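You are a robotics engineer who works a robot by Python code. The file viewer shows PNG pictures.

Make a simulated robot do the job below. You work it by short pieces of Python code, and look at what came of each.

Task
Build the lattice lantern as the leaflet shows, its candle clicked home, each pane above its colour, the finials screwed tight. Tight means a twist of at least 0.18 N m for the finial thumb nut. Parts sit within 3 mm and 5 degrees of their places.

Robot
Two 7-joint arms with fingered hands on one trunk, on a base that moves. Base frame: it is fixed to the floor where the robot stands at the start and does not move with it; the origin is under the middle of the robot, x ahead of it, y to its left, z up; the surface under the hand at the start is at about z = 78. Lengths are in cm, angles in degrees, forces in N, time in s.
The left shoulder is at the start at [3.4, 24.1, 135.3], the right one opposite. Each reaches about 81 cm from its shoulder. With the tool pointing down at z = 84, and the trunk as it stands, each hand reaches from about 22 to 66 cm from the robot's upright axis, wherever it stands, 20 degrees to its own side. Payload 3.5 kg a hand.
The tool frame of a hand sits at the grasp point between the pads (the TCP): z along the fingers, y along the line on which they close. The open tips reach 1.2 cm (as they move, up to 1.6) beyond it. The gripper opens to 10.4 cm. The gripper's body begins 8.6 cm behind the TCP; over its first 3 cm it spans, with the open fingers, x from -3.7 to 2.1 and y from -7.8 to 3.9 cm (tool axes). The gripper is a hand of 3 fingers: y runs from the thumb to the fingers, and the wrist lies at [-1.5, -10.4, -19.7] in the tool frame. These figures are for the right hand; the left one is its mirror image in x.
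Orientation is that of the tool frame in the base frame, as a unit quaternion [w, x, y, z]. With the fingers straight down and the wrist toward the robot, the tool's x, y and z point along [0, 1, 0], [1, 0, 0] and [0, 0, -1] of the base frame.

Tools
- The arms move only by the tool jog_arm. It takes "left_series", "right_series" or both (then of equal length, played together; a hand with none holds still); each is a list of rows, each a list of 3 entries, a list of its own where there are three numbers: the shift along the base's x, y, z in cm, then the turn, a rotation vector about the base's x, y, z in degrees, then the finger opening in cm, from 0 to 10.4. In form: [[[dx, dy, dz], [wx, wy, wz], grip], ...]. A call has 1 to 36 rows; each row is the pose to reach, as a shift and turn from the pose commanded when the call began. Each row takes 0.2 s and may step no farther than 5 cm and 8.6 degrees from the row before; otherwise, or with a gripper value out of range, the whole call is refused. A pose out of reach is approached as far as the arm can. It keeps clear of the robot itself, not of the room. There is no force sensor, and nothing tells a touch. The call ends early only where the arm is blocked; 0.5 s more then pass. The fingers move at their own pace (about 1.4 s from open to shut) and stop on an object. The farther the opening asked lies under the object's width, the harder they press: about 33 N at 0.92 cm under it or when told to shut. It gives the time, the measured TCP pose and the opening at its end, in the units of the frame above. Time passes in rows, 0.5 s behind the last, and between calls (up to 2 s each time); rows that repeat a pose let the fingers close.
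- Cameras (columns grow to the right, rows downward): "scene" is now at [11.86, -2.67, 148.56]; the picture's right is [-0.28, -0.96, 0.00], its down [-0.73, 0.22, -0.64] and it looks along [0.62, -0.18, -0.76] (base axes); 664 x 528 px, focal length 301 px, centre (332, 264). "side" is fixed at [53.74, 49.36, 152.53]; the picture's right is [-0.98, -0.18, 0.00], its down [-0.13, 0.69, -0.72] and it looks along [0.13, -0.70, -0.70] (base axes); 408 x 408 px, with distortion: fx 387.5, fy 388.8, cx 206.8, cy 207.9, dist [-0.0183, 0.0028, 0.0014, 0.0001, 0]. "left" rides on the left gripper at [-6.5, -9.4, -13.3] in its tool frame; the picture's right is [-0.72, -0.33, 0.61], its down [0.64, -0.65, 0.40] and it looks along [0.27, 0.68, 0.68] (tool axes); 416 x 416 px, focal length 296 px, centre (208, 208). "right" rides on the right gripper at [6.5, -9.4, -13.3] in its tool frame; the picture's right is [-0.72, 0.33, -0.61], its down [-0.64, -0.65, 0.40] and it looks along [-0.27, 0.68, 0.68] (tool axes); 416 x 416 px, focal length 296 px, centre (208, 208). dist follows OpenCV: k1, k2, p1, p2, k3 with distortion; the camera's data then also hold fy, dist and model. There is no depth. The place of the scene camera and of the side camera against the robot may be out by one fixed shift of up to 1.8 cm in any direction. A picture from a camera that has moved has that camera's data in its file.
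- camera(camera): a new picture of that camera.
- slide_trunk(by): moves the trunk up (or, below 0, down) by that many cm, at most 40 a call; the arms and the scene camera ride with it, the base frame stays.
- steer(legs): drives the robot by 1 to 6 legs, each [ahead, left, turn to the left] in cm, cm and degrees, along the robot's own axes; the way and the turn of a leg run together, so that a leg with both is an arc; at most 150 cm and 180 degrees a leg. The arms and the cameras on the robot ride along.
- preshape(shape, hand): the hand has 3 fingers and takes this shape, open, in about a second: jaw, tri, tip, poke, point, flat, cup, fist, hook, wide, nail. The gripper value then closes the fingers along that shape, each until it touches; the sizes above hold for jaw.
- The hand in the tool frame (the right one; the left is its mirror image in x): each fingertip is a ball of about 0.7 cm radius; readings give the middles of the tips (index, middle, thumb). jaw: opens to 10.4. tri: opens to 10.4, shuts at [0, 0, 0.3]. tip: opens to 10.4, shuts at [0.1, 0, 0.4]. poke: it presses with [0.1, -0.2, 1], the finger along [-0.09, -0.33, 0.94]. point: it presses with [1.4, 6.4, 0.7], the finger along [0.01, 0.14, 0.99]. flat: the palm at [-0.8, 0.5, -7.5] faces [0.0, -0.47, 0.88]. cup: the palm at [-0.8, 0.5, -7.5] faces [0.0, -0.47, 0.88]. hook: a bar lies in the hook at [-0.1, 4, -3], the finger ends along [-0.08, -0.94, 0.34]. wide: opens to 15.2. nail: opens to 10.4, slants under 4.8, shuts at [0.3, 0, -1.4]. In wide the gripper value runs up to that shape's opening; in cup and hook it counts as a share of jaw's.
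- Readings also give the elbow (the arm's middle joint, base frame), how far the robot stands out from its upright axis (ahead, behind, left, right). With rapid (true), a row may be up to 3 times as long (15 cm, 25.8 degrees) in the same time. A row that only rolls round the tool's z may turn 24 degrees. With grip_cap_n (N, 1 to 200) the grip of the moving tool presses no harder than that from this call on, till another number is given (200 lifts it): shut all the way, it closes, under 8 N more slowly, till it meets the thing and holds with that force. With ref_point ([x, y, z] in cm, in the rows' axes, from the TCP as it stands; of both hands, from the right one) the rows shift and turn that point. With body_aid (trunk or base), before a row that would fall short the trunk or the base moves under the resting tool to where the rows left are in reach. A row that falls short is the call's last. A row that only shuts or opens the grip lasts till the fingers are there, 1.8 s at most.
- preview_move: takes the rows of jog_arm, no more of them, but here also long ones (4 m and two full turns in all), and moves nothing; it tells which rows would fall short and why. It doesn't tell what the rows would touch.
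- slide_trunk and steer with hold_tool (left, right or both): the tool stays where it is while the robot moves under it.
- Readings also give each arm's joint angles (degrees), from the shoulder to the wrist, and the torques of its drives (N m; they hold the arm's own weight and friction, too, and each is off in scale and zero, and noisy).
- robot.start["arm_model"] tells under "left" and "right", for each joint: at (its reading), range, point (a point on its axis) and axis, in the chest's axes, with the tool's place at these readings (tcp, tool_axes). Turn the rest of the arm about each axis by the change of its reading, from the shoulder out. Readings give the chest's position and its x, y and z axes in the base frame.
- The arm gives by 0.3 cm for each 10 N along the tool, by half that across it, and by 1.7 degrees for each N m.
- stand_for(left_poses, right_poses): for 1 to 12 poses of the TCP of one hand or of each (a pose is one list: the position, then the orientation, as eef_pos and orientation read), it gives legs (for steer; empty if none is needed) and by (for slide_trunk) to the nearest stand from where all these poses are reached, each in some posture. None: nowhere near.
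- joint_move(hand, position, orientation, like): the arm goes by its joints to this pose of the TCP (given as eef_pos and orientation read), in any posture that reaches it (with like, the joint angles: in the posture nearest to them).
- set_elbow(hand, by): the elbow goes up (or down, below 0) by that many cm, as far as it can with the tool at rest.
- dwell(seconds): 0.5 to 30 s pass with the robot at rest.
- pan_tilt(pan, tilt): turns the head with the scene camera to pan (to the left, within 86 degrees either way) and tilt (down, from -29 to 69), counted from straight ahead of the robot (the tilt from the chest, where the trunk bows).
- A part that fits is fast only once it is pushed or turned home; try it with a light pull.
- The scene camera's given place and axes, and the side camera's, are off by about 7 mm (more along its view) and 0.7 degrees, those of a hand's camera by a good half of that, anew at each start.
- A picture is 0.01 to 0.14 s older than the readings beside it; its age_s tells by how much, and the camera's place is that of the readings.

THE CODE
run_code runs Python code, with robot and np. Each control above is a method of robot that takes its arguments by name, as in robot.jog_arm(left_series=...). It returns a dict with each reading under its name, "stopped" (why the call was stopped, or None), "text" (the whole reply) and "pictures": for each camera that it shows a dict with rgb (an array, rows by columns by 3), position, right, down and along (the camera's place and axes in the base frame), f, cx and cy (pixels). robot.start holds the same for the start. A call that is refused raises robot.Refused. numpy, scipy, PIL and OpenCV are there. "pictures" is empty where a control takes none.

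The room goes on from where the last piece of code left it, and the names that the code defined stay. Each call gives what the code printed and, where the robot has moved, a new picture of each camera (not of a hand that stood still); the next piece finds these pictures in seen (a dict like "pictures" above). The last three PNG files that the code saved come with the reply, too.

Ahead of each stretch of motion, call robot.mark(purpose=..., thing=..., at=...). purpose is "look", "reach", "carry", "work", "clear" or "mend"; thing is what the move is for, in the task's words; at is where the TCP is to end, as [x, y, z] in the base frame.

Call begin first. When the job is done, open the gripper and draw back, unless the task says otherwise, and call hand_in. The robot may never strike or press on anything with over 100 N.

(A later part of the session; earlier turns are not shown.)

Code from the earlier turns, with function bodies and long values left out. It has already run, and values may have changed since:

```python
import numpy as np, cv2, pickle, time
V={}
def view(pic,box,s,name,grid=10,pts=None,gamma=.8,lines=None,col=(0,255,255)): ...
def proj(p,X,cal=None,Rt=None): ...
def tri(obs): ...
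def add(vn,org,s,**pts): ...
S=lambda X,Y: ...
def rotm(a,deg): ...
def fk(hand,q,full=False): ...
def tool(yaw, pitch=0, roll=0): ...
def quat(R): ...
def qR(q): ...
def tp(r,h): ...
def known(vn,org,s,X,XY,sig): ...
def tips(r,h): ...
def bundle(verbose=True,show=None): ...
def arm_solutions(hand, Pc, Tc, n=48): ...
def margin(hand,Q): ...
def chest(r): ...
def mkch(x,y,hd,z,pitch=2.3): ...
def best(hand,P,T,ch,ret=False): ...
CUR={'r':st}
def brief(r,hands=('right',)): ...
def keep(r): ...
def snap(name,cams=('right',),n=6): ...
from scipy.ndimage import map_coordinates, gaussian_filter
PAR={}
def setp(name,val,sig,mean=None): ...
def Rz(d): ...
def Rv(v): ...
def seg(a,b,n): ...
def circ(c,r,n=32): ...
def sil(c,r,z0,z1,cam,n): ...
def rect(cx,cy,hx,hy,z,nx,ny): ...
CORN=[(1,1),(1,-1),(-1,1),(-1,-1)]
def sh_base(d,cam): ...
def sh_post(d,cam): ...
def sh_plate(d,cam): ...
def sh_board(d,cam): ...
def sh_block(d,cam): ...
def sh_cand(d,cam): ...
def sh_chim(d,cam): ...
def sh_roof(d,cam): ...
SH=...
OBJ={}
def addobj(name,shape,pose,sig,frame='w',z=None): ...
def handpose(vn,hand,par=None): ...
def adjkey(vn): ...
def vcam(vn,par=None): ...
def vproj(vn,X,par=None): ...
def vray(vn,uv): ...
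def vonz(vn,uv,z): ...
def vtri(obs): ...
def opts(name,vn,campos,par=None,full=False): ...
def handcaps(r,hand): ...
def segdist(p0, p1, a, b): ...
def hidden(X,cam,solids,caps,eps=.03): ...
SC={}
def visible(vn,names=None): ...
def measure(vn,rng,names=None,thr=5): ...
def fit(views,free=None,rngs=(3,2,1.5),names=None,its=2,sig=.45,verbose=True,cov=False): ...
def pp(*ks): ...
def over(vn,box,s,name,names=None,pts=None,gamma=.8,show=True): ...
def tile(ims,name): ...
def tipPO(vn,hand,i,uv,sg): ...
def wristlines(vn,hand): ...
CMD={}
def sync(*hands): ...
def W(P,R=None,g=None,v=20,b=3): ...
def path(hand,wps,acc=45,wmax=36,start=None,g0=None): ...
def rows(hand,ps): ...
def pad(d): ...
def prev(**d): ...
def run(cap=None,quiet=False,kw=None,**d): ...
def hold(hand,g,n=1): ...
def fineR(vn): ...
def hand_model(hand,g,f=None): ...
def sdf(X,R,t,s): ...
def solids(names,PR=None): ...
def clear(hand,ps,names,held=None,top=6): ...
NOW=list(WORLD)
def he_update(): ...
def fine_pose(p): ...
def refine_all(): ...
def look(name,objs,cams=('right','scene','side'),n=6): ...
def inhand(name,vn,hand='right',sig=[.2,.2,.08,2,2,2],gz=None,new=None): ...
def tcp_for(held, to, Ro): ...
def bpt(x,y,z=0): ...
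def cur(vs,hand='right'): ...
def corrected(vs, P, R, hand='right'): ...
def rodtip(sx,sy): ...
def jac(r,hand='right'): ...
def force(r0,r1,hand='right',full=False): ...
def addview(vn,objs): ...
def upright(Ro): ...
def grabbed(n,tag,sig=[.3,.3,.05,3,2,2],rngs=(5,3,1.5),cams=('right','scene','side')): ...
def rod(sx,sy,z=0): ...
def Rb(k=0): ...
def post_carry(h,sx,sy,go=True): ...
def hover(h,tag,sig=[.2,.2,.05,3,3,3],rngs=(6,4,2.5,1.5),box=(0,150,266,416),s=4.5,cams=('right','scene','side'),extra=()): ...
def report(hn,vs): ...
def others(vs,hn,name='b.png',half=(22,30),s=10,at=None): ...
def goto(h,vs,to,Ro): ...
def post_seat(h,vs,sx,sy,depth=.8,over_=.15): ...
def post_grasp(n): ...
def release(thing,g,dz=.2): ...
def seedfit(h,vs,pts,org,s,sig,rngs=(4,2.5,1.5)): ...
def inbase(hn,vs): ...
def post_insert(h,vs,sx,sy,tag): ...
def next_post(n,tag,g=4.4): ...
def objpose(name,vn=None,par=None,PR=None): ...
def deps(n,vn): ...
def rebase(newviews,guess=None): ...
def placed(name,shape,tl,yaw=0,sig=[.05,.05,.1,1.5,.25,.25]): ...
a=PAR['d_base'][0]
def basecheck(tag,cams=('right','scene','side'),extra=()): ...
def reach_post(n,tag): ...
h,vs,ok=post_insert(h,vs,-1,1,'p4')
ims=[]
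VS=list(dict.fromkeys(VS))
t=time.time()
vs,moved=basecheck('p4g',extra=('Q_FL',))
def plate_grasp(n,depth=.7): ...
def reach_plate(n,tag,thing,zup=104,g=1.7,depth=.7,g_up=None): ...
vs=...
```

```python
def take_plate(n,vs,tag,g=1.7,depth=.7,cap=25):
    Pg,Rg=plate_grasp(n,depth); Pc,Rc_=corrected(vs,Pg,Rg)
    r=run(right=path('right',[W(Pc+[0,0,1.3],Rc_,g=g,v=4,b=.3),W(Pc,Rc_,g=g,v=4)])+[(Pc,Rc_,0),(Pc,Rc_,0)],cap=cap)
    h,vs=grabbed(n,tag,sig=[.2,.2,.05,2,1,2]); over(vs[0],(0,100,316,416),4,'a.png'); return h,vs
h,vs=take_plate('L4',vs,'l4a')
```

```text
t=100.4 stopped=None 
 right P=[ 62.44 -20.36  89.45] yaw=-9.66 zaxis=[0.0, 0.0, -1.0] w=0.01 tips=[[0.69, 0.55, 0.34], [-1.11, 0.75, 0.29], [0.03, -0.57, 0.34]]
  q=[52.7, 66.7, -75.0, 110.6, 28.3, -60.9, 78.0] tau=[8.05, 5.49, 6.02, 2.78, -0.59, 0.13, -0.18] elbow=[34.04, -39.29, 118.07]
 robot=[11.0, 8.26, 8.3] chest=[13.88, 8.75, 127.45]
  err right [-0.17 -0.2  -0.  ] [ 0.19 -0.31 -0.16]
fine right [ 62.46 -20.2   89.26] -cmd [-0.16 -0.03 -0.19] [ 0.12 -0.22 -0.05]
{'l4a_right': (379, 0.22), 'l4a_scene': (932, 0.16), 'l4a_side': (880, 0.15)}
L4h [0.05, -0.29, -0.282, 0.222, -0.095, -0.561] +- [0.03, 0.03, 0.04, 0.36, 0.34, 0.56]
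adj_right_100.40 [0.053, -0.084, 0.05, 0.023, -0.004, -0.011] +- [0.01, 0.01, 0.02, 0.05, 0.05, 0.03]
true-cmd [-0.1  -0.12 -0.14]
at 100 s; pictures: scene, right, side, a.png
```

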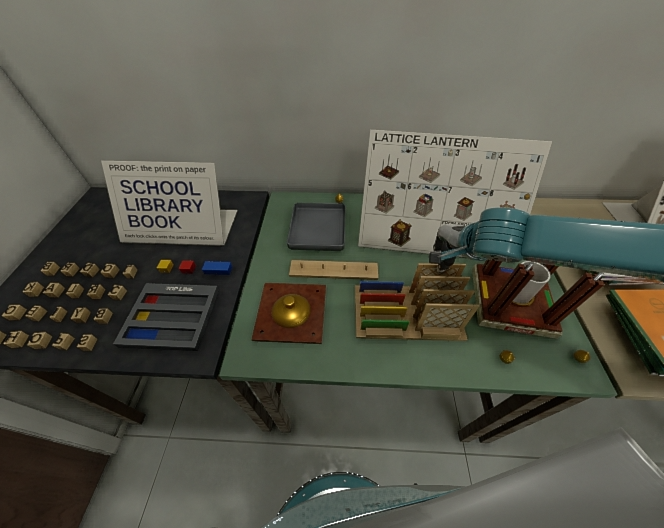

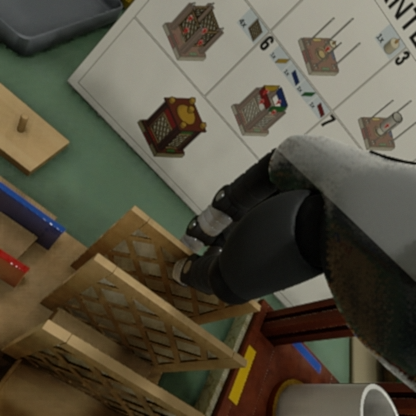

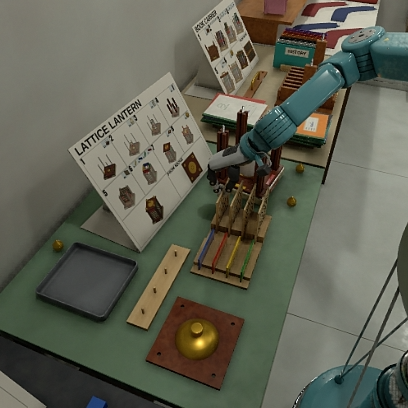

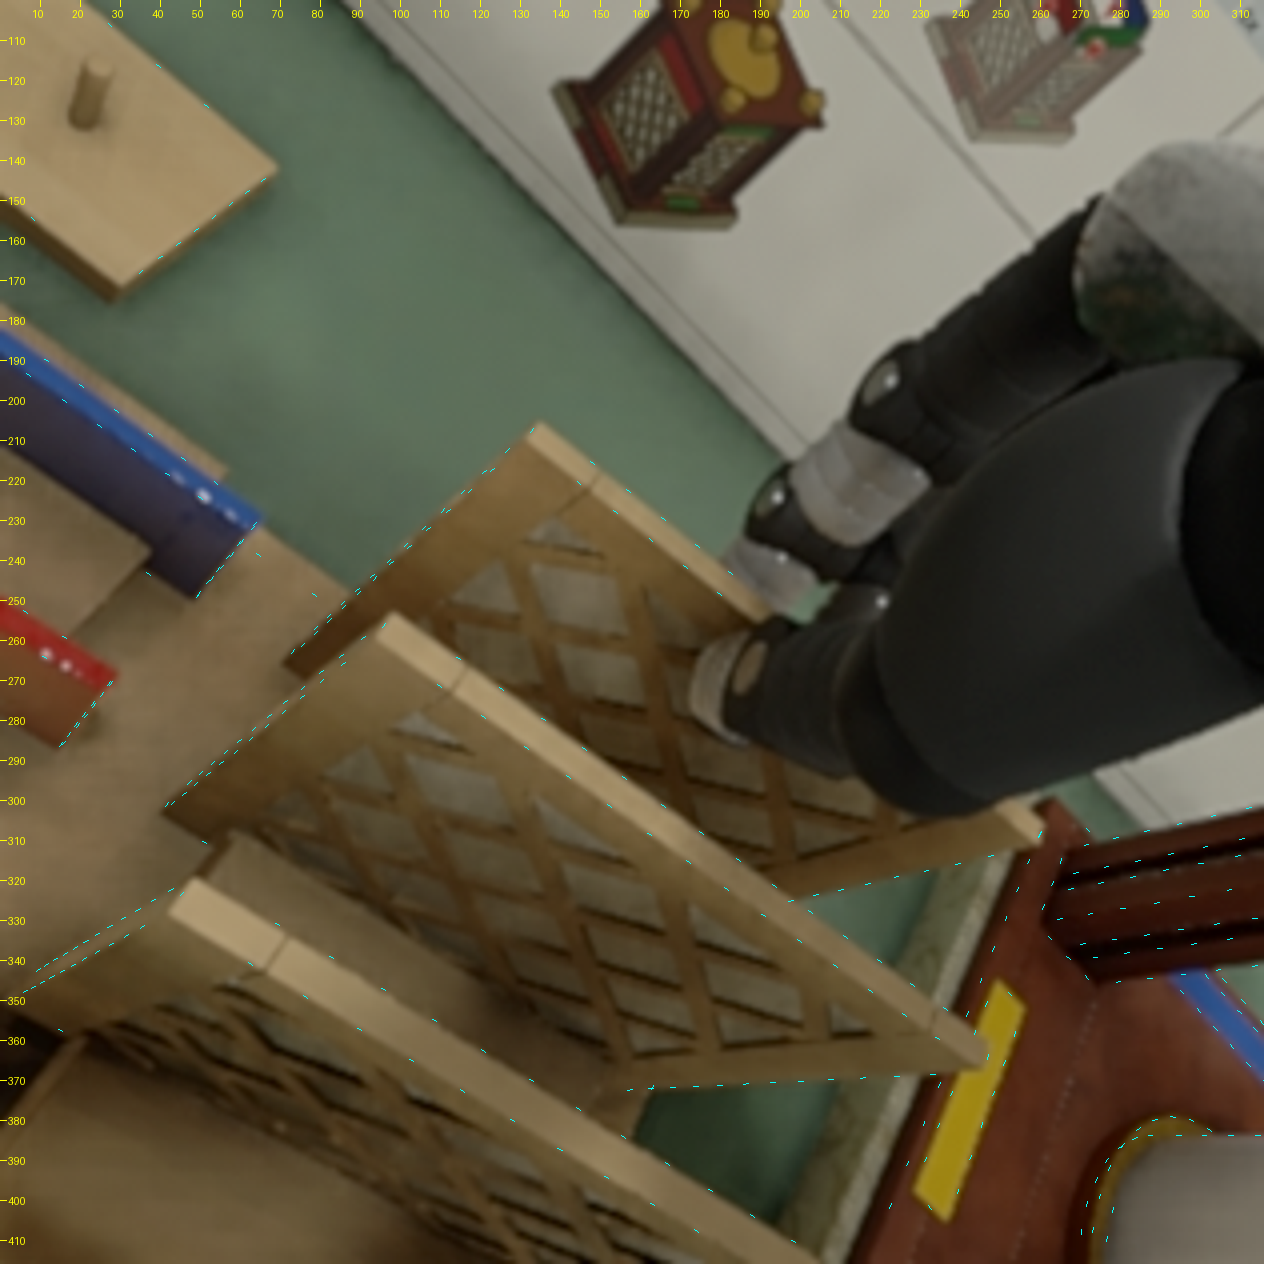

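```python
SIDES={'back':((1,0),0),'front':((-1,0),0),'left':((0,1),1),'right':((0,-1),1)}
def slot(side):
    # centre and direction of the two groove mouths at post-top height, from the fitted posts
    (sx,sy),k=SIDES[side]; names={'back':('Q_BL','Q_BR'),'front':('Q_FL','Q_FR'),'left':('Q_FL','Q_BL'),'right':('Q_FR','Q_BR')}[side]
    H=PAR['d_post'][4]; pts=[]
    for n,s in zip(names,(-1,1)):
        R,t=objpose(n); pts.append(t+R@(np.array([0,0,H])+Rz(90*k)@np.array([0,s*.9,0])))
    c=(pts[0]+pts[1])/2; d=pts[0]-pts[1]
    return c,Rz(np.degrees(np.arctan2(d[1],d[0]))-90)
def plate_carry(h,side,thing,go=True,gap=.8,lift=6):
    c,Rs=slot(side); Pt,Rt=tcp_for(h,c+[0,0,gap],Rs); P0,R0=CMD['right']; up=Pt[2]+4.2-gap+.3
    pr=path('right',[W(P0+[0,0,lift],v=8,b=1),W([P0[0],P0[1],up],b=4,v=20),W([Pt[0],Pt[1],up+.3],Rt,b=1.3,v=20),W(Pt,v=6)],wmax=40)
    clear('right',pr,NOW,held=h)
    if not go: return prev(right=pr)
    robot.mark(purpose='carry',thing=thing,at=(Pt-[0,0,gap+(15.2 if thing=='lattice' else 4.2)]).round(1).tolist())
    return run(right=pr)
PAR[h][5]=0
plate_carry(h,'back','lattice',False)
```

```text
clear: [('blkL*', (-1.15, 'held', 1)), ('base*', (0.38, 'held', 16)), ('rack*', (0.68, 'held', 1)), ('Q_BR*', (0.8, 'held', 17)), ('Q_BL*', (0.81, 'held', 17)), ('table*', (1.15, 'held', 1))]
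17 rows: every row is in reach
right fingertips at the last pose, as now bent (base frame): [[64.0, -40.6, 107.2], [63.4, -42.4, 107.3], [62.6, -40.8, 107.3]]
at 100 s; pictures: scene, side
```

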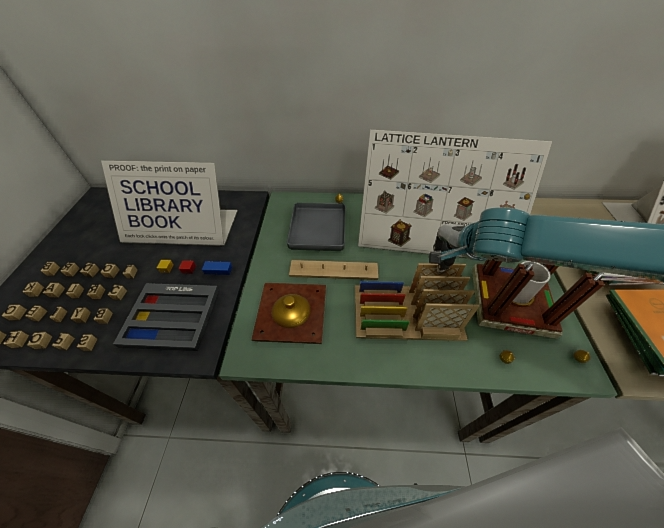

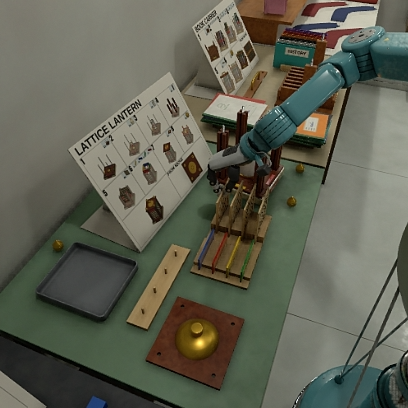

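```python
r=plate_carry(h,'back','lattice',gap=2.4)
def slotrep(h,vs,side):
    c,Rs=slot(side); Ro,to=objpose(h,vs[0]); w=PAR['d_'+OBJ[h]['shape']][1]; Rl=Rs.T@Ro
    cs=np.array([Rs.T@(to+Ro@np.array([0,s*w,0])-c)-[0,s*w,0] for s in(1,-1)])
    print('corners (normal, along, up):',np.round(cs,3).tolist(),'lean',np.round(np.degrees(Rl[:2,2]),2)); return cs
h,vs=hover(h,'l4b',sig=[.2,.2,.06,3,2,4],box=(20,170,286,400),s=5); slotrep(h,vs,'back'); others(vs,h,half=(38,45),s=9)
```

```text
clear: [('blkL*', (-1.08, 'held', 1)), ('base*', (0.59, 'held', 15)), ('rack*', (0.71, 'held', 1)), ('table*', (1.18, 'held', 1)), ('L3', (1.66, 'thumb', 1)), ('pB*', (1.95, 'held', 1))]
t=103.8 stopped=None 
 right P=[ 63.2  -40.97 109.18] yaw=-20.36 zaxis=[0.005, 0.003, -1.0] w=0.01 tips=[[0.68, 0.57, 0.46], [-1.11, 0.75, 0.29], [0.03, -0.57, 0.34]]
  q=[68.0, 92.1, -61.1, 101.3, 67.0, -63.3, 43.5] tau=[5.85, 6.43, 6.47, 0.56, -0.5, 0.53, -0.16] elbow=[25.21, -44.39, 128.03]
 robot=[11.0, 8.26, 8.3] chest=[13.82, 8.72, 127.28]
  err right [-0.03 -0.02 -0.06] [ 0.11 -0.25 -0.2 ]
fine right [ 63.17 -40.98 109.11] -cmd [-0.05 -0.03 -0.13] [ 0.08 -0.29 -0.2 ]
{'l4b_right': (421, 0.23), 'l4b_scene': (1323, 0.16), 'l4b_side': (1313, 0.17)}
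l4b_h [0.135, -0.248, -0.329, 0.033, -1.007, 1.079] +- [0.03, 0.04, 0.04, 0.33, 0.42, 0.34]
adj_right_103.80 [-0.052, 0.096, -0.002, 0.054, 0.071, -0.032] +- [0.02, 0.02, 0.03, 0.06, 0.05, 0.06]
true-cmd [-0.11  0.07 -0.14] [ 0.13 -0.21 -0.23]
in base: pos [5.578, -0.033, 17.37] yaw -0.89 lean [0.94 0.7 ]
corners (normal, along, up): [[-0.168, -0.059, 2.155], [-0.242, -0.058, 2.282]] lean [0.93 0.71]
at 104 s; pictures: scene, right, side, a.png, b.png
```

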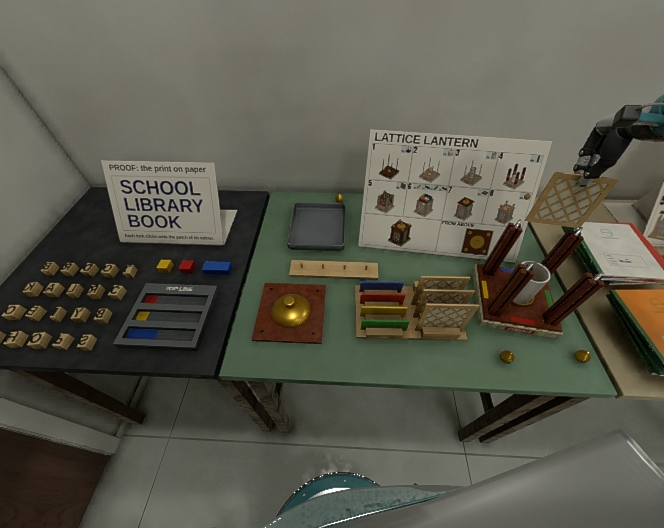

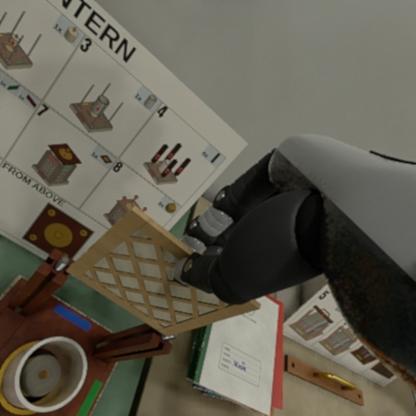

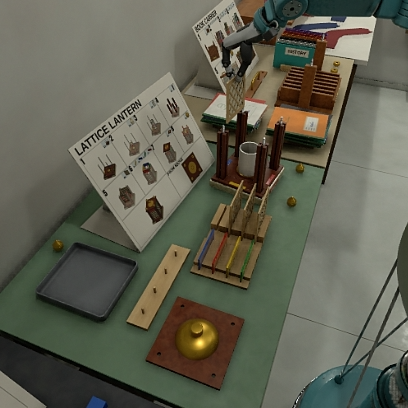

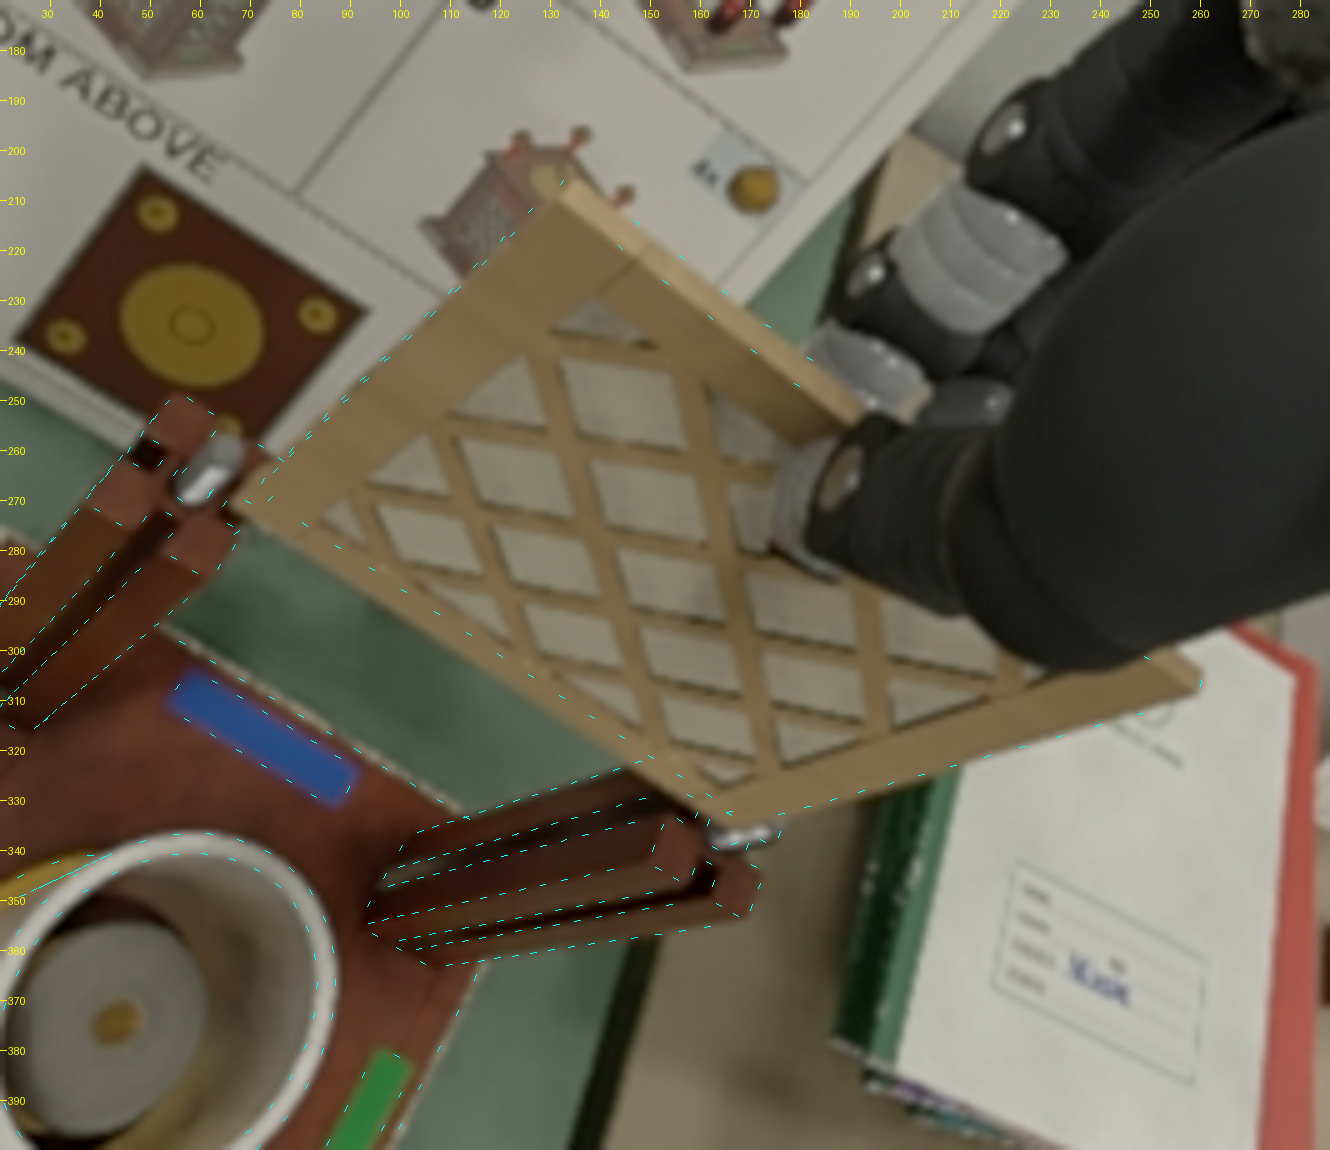

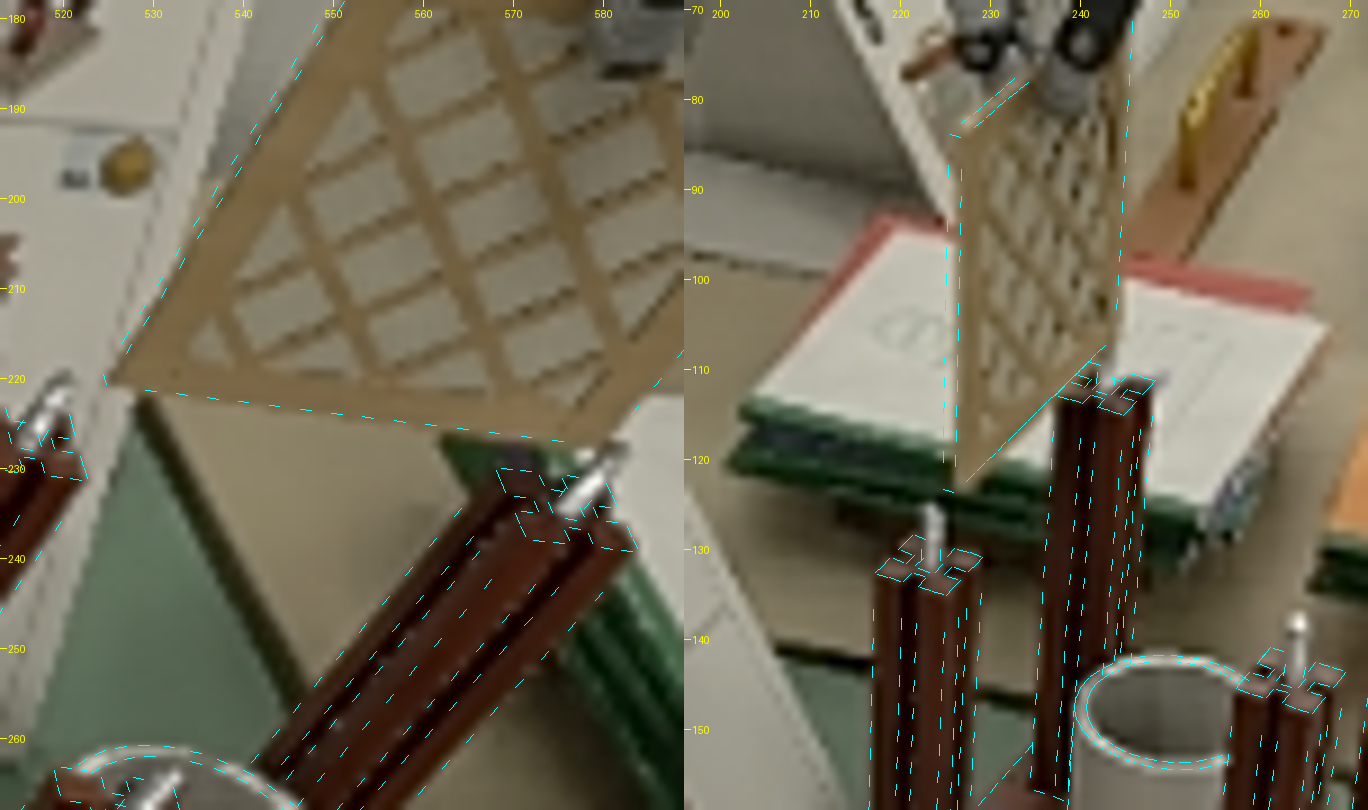

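```python
def sh_plate(d,cam):
    t,w,H=d; E=rect(0,0,t,w,H,1,16)+rect(0,0,t,w,0,1,20)
    for sx,sy in CORN:
        n=16 if H>6 else 7
        inner=(cam[0]*sx>t) and (cam[1]*sy>w)
        E.append(seg([0,0,H*.4],[0,0,H*.6],n) if inner else seg([sx*t,sy*w,0],[sx*t,sy*w,H],n))
    return E,[('b',[0,0,H/2],[t,w,H/2])]
SH['lat']=SH['pane']=sh_plate
VS+=['l4a_right']+vs; VS=list(dict.fromkeys(VS))
fit(VS,rngs=(1.5,1.2),verbose=False)
pp('cal_right','cal_scene','cal_side','d_lat','d_pane','d_post','base','Q_BL','Q_BR','Q_FL','Q_FR','L4h',h,adjkey(vs[0])); report(h,vs); slotrep(h,vs,'back')
over(vs[0],(30,190,200,360),7,'a.png'); others(vs,h,half=(38,45),s=9)
```

```text
cal_right [0.397, 0.17, -0.532, -0.141, 0.153, 0.411] +- [0.03, 0.04, 0.04, 0.04, 0.03, 0.03]
cal_scene [-0.745, 0.475, -0.383, -0.596, -0.723, -0.162] +- [0.06, 0.06, 0.05, 0.05, 0.05, 0.05]
cal_side [-0.134, 0.562, -1.343, 0.117, 0.165, -0.17] +- [0.08, 0.07, 0.07, 0.04, 0.04, 0.03]
d_lat [0.201, 5.103, 10.966] +- [0.0, 0.01, 0.02]
d_pane [0.189, 5.072, 3.943] +- [0.0, 0.01, 0.03]
d_post [1.17, 0.245, 0.62, 0.328, 15.942] +- [0.0, 0.0, 0.01, 0.01, 0.02]
base [57.708, -39.356, 81.107, -19.508, 0.0, 0.0] +- [0.04, 0.04, 0.02, 0.06, 0.0, 0.0]
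Q_BL [5.824, 5.823, -0.797, 0.437, -0.018, -0.007] +- [0.02, 0.01, 0.03, 0.31, 0.06, 0.1]
Q_BR [5.793, -5.783, -0.793, 1.276, -0.022, -0.04] +- [0.03, 0.02, 0.03, 0.39, 0.1, 0.13]
Q_FL [-5.764, 5.825, -0.77, -0.159, -0.066, 0.066] +- [0.04, 0.04, 0.06, 1.07, 0.18, 0.19]
Q_FR [-5.758, -5.775, -0.768, -0.668, 0.005, -0.027] +- [0.02, 0.03, 0.03, 0.34, 0.12, 0.1]
L4h [0.055, -0.297, -0.287, 0.181, -0.237, -0.347] +- [0.05, 0.05, 0.04, 0.43, 0.3, 0.74]
l4b_h [0.077, -0.284, -0.26, 1.215, 0.114, 2.884] +- [0.05, 0.04, 0.04, 0.22, 0.22, 0.16]
adj_right_103.80 [-0.048, 0.081, 0.032, 0.065, 0.071, -0.016] +- [0.02, 0.03, 0.03, 0.06, 0.05, 0.07]
true-cmd [-0.1   0.05 -0.1 ] [ 0.14 -0.21 -0.22]
in base: pos [5.206, 0.139, 17.486] yaw 0.36 lean [ 2.73 -0.4 ]
corners (normal, along, up): [[-0.656, 0.109, 2.376], [-0.525, 0.11, 2.302]] lean [ 2.73 -0.38]
at 104 s; pictures: a.png, b.png
```

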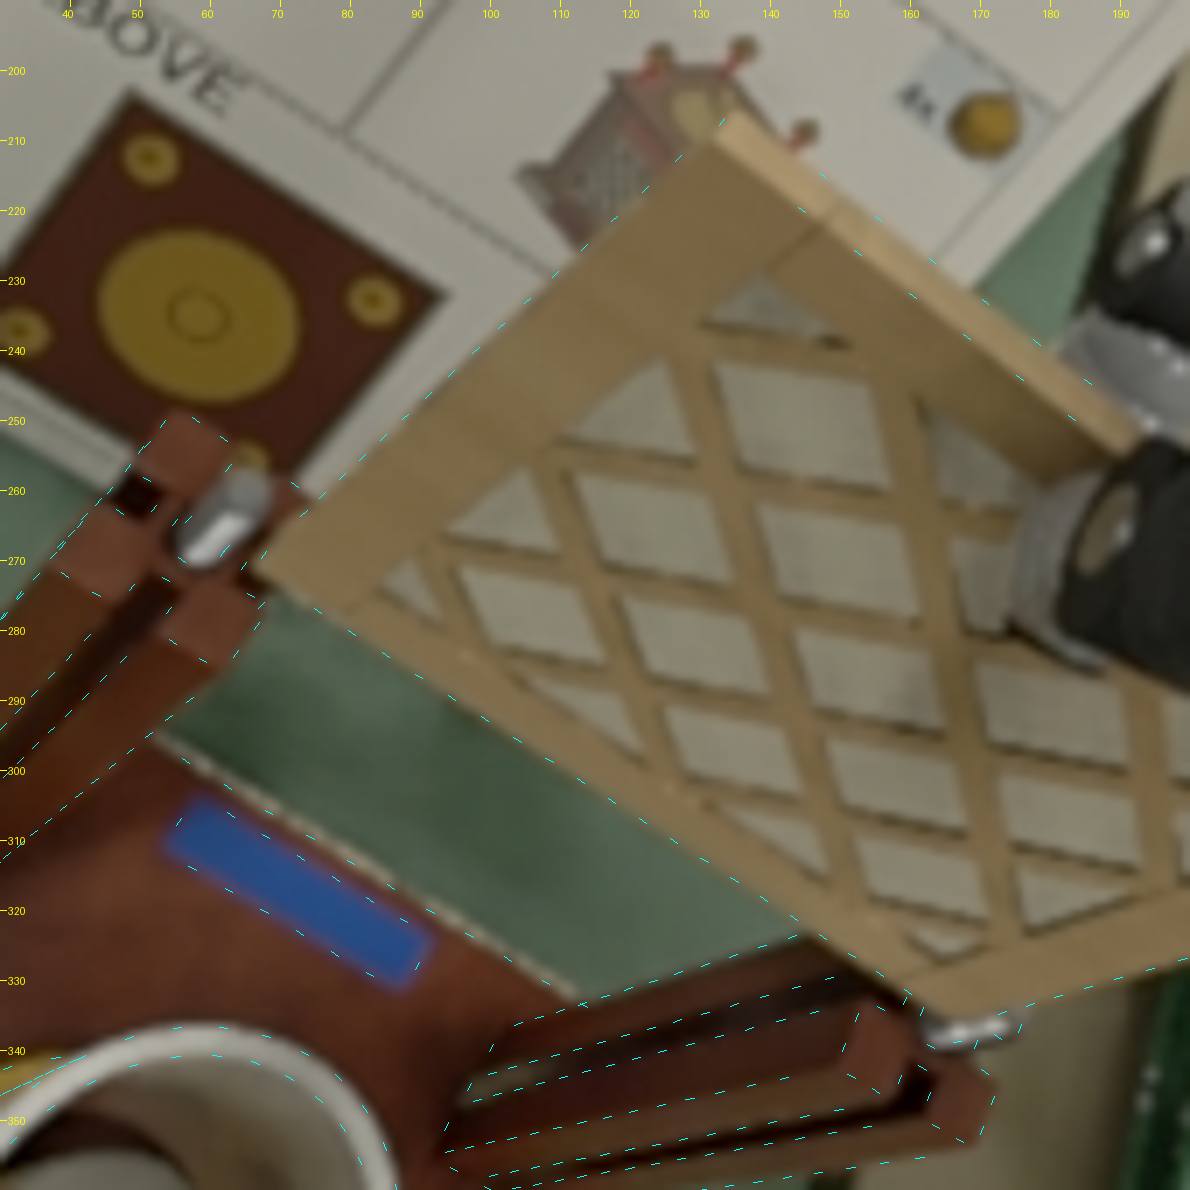

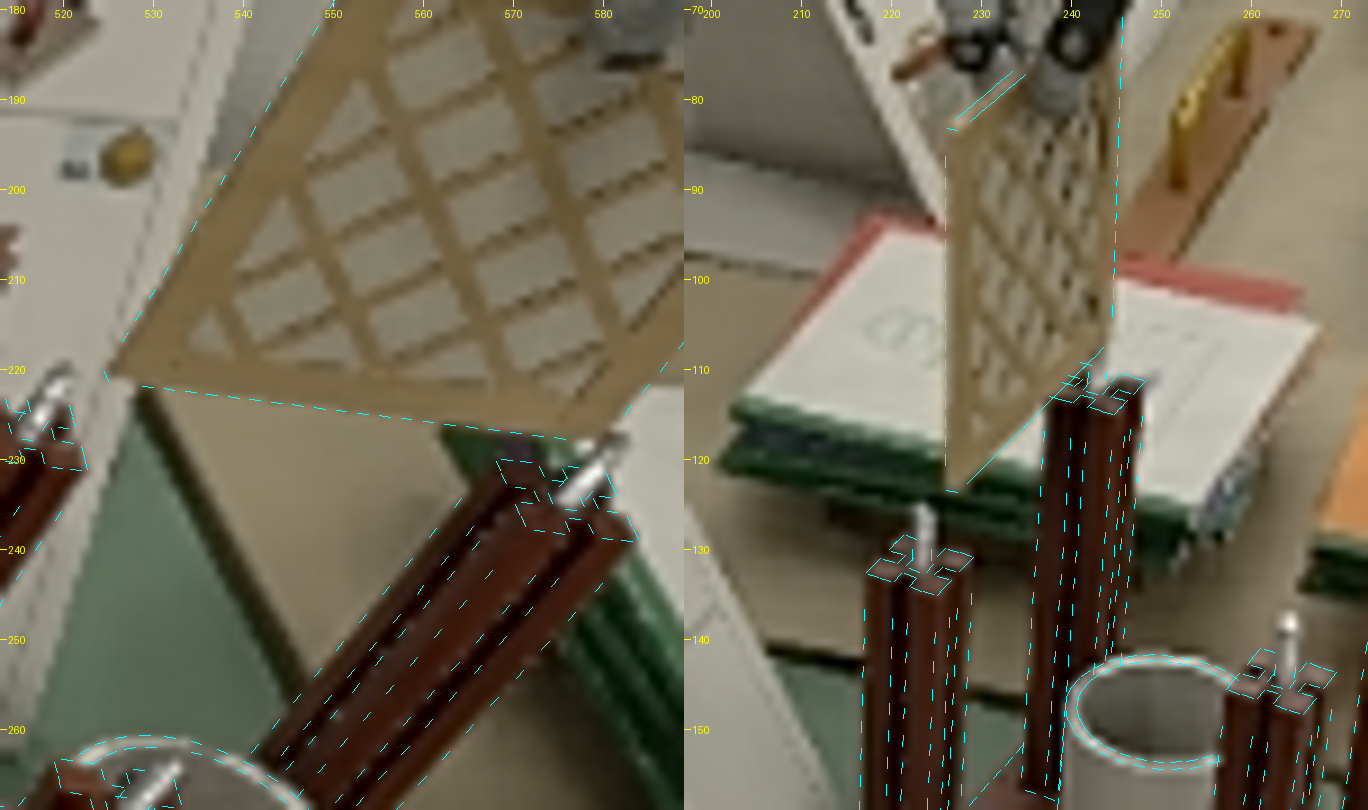

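```python
def score(h,vs):
    s=0
    for vn in vs:
        p=V[vn]; R,t=vcam(vn)
        if ('vis',h) not in p: p[('vis',h)]=visible(vn,[h]).get(h)
        if p[('vis',h)] is None: continue
        i=p[('vis',h)][0]; X,T,_=opts(h,vn,t,full=True); uv=proj(p,X[i],Rt=(R,t)); d=proj(p,X[i]+.01*T[i],Rt=(R,t))-uv; d/=np.linalg.norm(d,axis=1)[:,None]; nn=np.c_[-d[:,1],d[:,0]]
        im=p['rgb'].astype(float); g=[np.stack([map_coordinates(im[...,c],[(uv+k*nn)[:,1]-.5,(uv+k*nn)[:,0]-.5],order=1,mode='nearest') for c in range(3)],-1) for k in(-1,1)]
        s+=np.sqrt(np.linalg.norm(g[1]-g[0],axis=1)).sum()
    return s
def multistart(h,vs,grid):
    x0=PAR[h].copy(); best_=(-1,None)
    for d in grid:
        PAR[h]=x0+d; s=score(h,vs)
        if s>best_[0]: best_=(s,PAR[h].copy())
    PAR[h]=best_[1]
GRIDP=[np.array([dx,0,0,dyaw,0,dt]) for dx in(-.1,0,.1) for dyaw in(-2,-1,0,1,2) for dt in np.arange(-6,6.1,.6)]
def hover(h,tag,sig=[.2,.2,.05,3,3,3],rngs=(6,4,2.5,1.5),box=(0,150,266,416),s=4.5,cams=('right','scene','side'),extra=(),grid=None,name='a.png'):
    vs=look(tag,NOW,cams); hn=tag+'_h'; OBJ[hn]=dict(OBJ[h]); setp(hn,PAR[h],sig)
    for vn in vs: SC[vn]=NOW+[hn]
    fit(vs,free=lambda k:k.startswith('adj'),rngs=(4,2.5,1.5),names=NOW,verbose=False)
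    if grid is not None: multistart(hn,vs,grid)
    fit(vs,free=lambda k:k.startswith('adj') or k==hn or k in extra,rngs=rngs); pp(hn,adjkey(vs[0]),*extra)
    report(hn,vs); over(vs[0],box,s,name)
    return hn,vs
c,Rs=slot('back'); Pt,Rt=goto(h,vs,c+[0,0,.3],Rs)
r=run(right=path('right',[W(Pt+[0,0,1.7],Rt,v=2.5,b=.3),W(Pt,v=2.5)],wmax=15))
h,vs=hover(h,'l4c',sig=[.1,.1,.04,1.5,1,2],rngs=(2.5,1.5,1.2),box=(30,190,200,360),s=7); cs=slotrep(h,vs,'back'); others(vs,h,half=(38,45),s=9)
```

```text
t=105.3 stopped=None 
 right P=[ 63.19 -41.05 107.14] yaw=-20.94 zaxis=[0.046, -0.017, -0.999] w=0.01 tips=[[0.68, 0.57, 0.46], [-1.11, 0.75, 0.29], [0.03, -0.57, 0.34]]
  q=[65.4, 93.3, -63.7, 103.6, 61.9, -57.8, 48.9] tau=[5.3, 6.51, 6.38, 0.43, -0.56, 0.58, -0.18] elbow=[25.06, -44.46, 127.62]
 robot=[11.0, 8.26, 8.3] chest=[13.82, 8.73, 127.29]
  err right [-0.11 -0.03 -0.07] [ 0.25 -0.16 -0.02]
fine right [ 63.39 -40.95 107.14] -cmd [ 0.09  0.07 -0.06] [ 0.13 -0.22  0.12]
{'l4c_right': (395, 0.18), 'l4c_scene': (1336, 0.15), 'l4c_side': (1314, 0.15)}
l4c_h [0.073, -0.284, -0.253, 1.146, 0.126, 3.009] +- [0.02, 0.02, 0.03, 0.2, 0.2, 0.13]
adj_right_105.30 [-0.136, -0.096, 0.037, -0.027, 0.041, -0.041] +- [0.02, 0.02, 0.03, 0.06, 0.05, 0.06]
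true-cmd [-0.05 -0.02 -0.03] [ 0.1  -0.17  0.08]
in base: pos [5.841, -0.036, 15.53] yaw -0.18 lean [0.15 0.04]
corners (normal, along, up): [[0.027, -0.061, 0.379], [0.065, -0.061, 0.387]] lean [0.15 0.04]
at 105 s; pictures: scene, right, side, a.png, b.png
```

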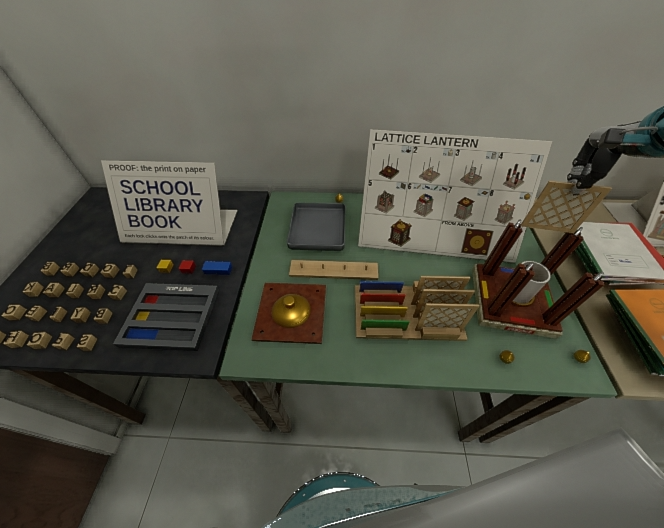

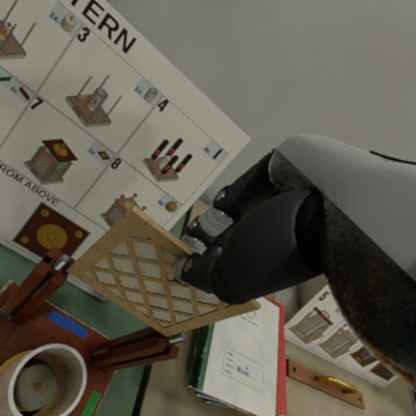

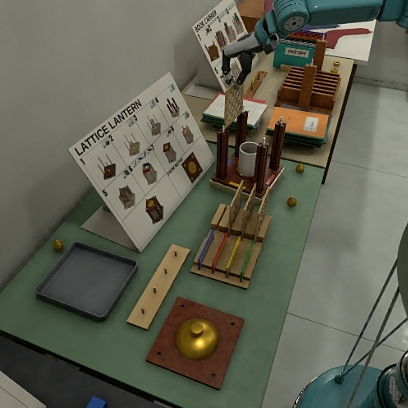

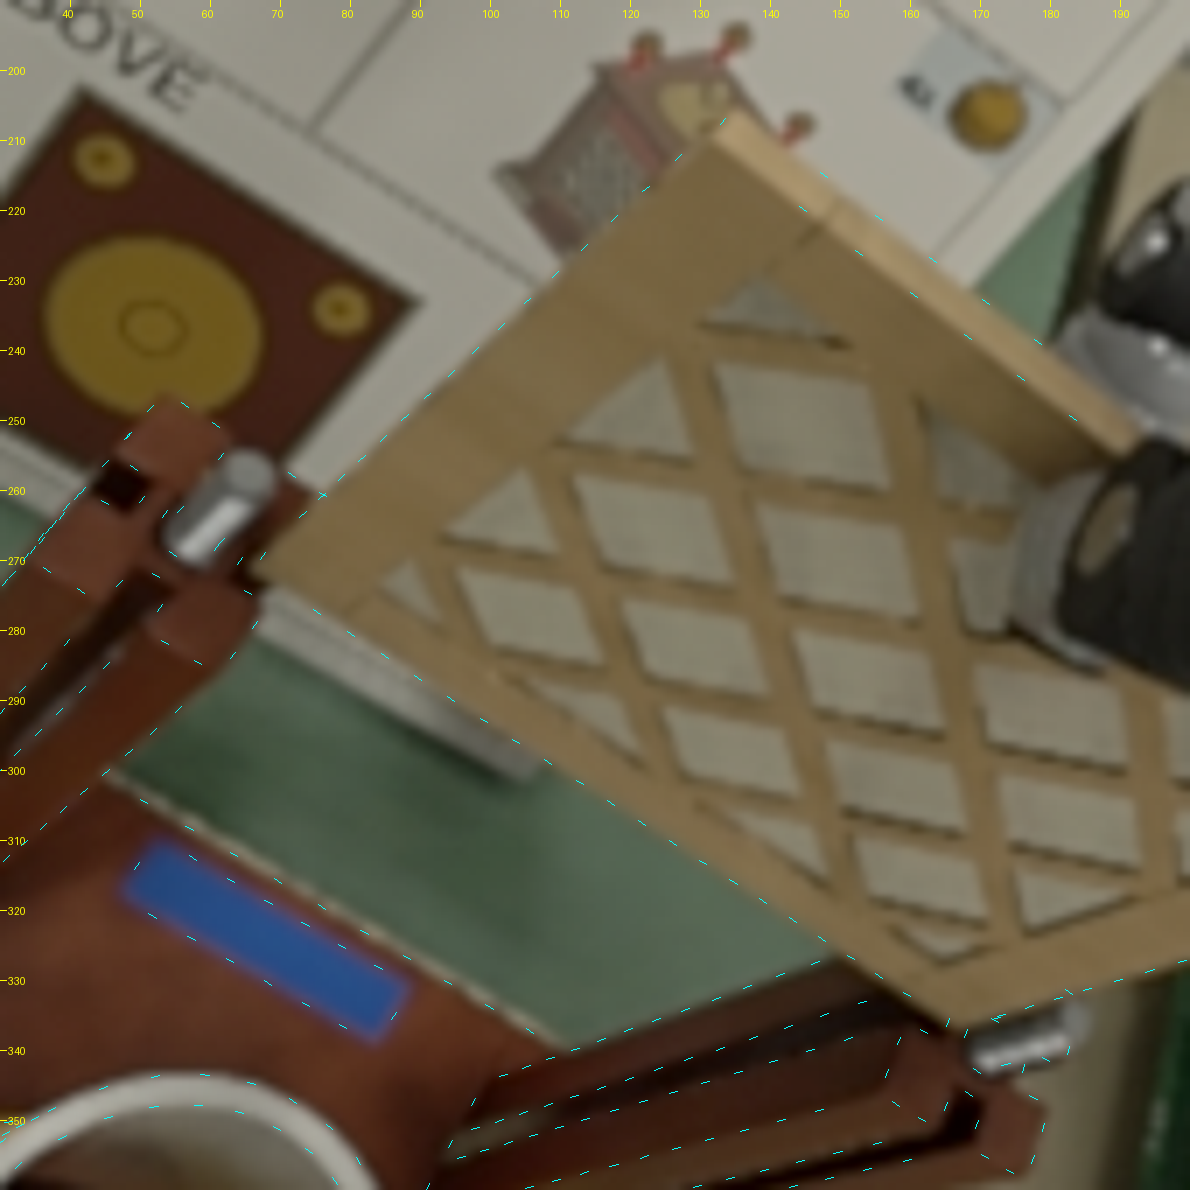

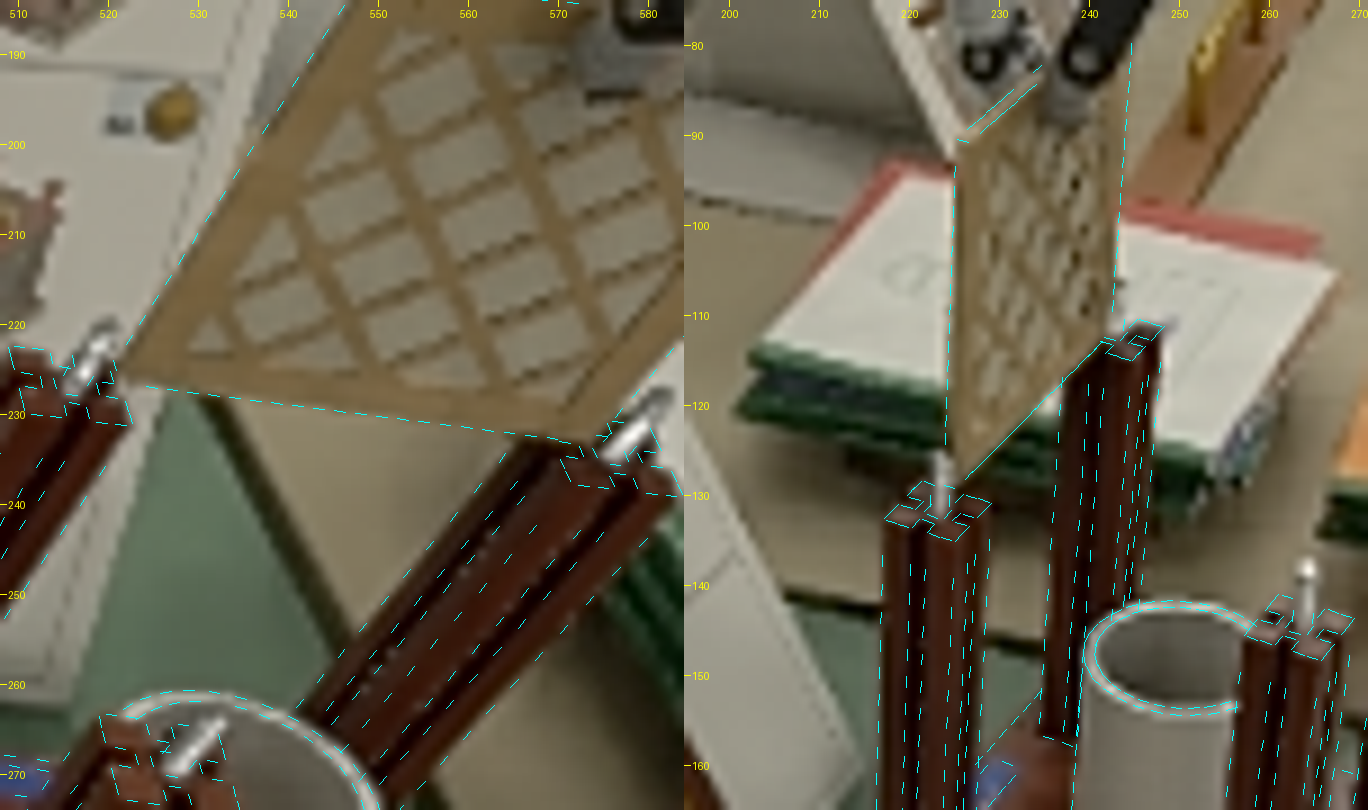

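```python
def plate_try(h,vs,side,tag,depth=.3,off=(0,0),box=(30,190,200,360),s=7):
    c,Rs=slot(side); Pt,Rt=goto(h,vs,c+Rs@np.array([off[0],off[1],0]),Rs); r0=CUR['r']; dz=CMD['right'][0][2]-Pt[2]
    r=run(right=path('right',[W(Pt+[0,0,max(.12,min(dz*.6,.25))],Rt,v=1,b=.02),W(Pt-[0,0,depth],Rt,v=1.2)],wmax=10)); print('F',force(r0,r)[0])
    h,vs=hover(h,tag,sig=[.1,.1,.1,1.5,1,2],rngs=(3,1.5,1.2),box=box,s=s); cs=slotrep(h,vs,side)
    return h,vs,cs
h,vs,cs=plate_try(h,vs,'back','l4d')
```

```text
t=106.5 stopped=None 
 right P=[ 63.15 -41.04 106.59] yaw=-20.87 zaxis=[0.044, -0.018, -0.999] w=0.01 tips=[[0.68, 0.57, 0.46], [-1.02, 0.66, 0.37], [0.03, -0.57, 0.34]]
  q=[64.8, 93.4, -64.3, 103.7, 61.3, -56.7, 49.5] tau=[5.2, 6.9, 6.08, 0.61, -0.5, 0.53, -0.13] elbow=[24.8, -44.81, 127.86]
 robot=[11.0, 8.26, 8.3] chest=[13.81, 8.73, 127.29]
  err right [-0.1  -0.09  0.07] [0.2  0.09 0.25]
F [-0.51  0.16 -0.04]
fine right [ 63.18 -41.1  106.64] -cmd [-0.07 -0.16  0.12] [0.02 0.02 0.34]
{'l4d_right': (397, 0.23), 'l4d_scene': (1329, 0.16), 'l4d_side': (1307, 0.15)}
l4d_h [0.08, -0.287, -0.271, 1.138, 0.269, 3.02] +- [0.03, 0.02, 0.04, 0.2, 0.2, 0.13]
adj_right_106.50 [-0.016, 0.047, -0.071, 0.036, -0.02, -0.032] +- [0.02, 0.02, 0.03, 0.06, 0.05, 0.06]
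true-cmd [-0.08 -0.11  0.05] [ 0.06 -0.    0.31]
in base: pos [5.773, -0.064, 14.907] yaw -0.16 lean [ 0.16 -0.04]
corners (normal, along, up): [[-0.042, -0.09, -0.236], [-0.001, -0.09, -0.244]] lean [ 0.16 -0.04]
at 106 s; pictures: scene, right, side, a.png
```

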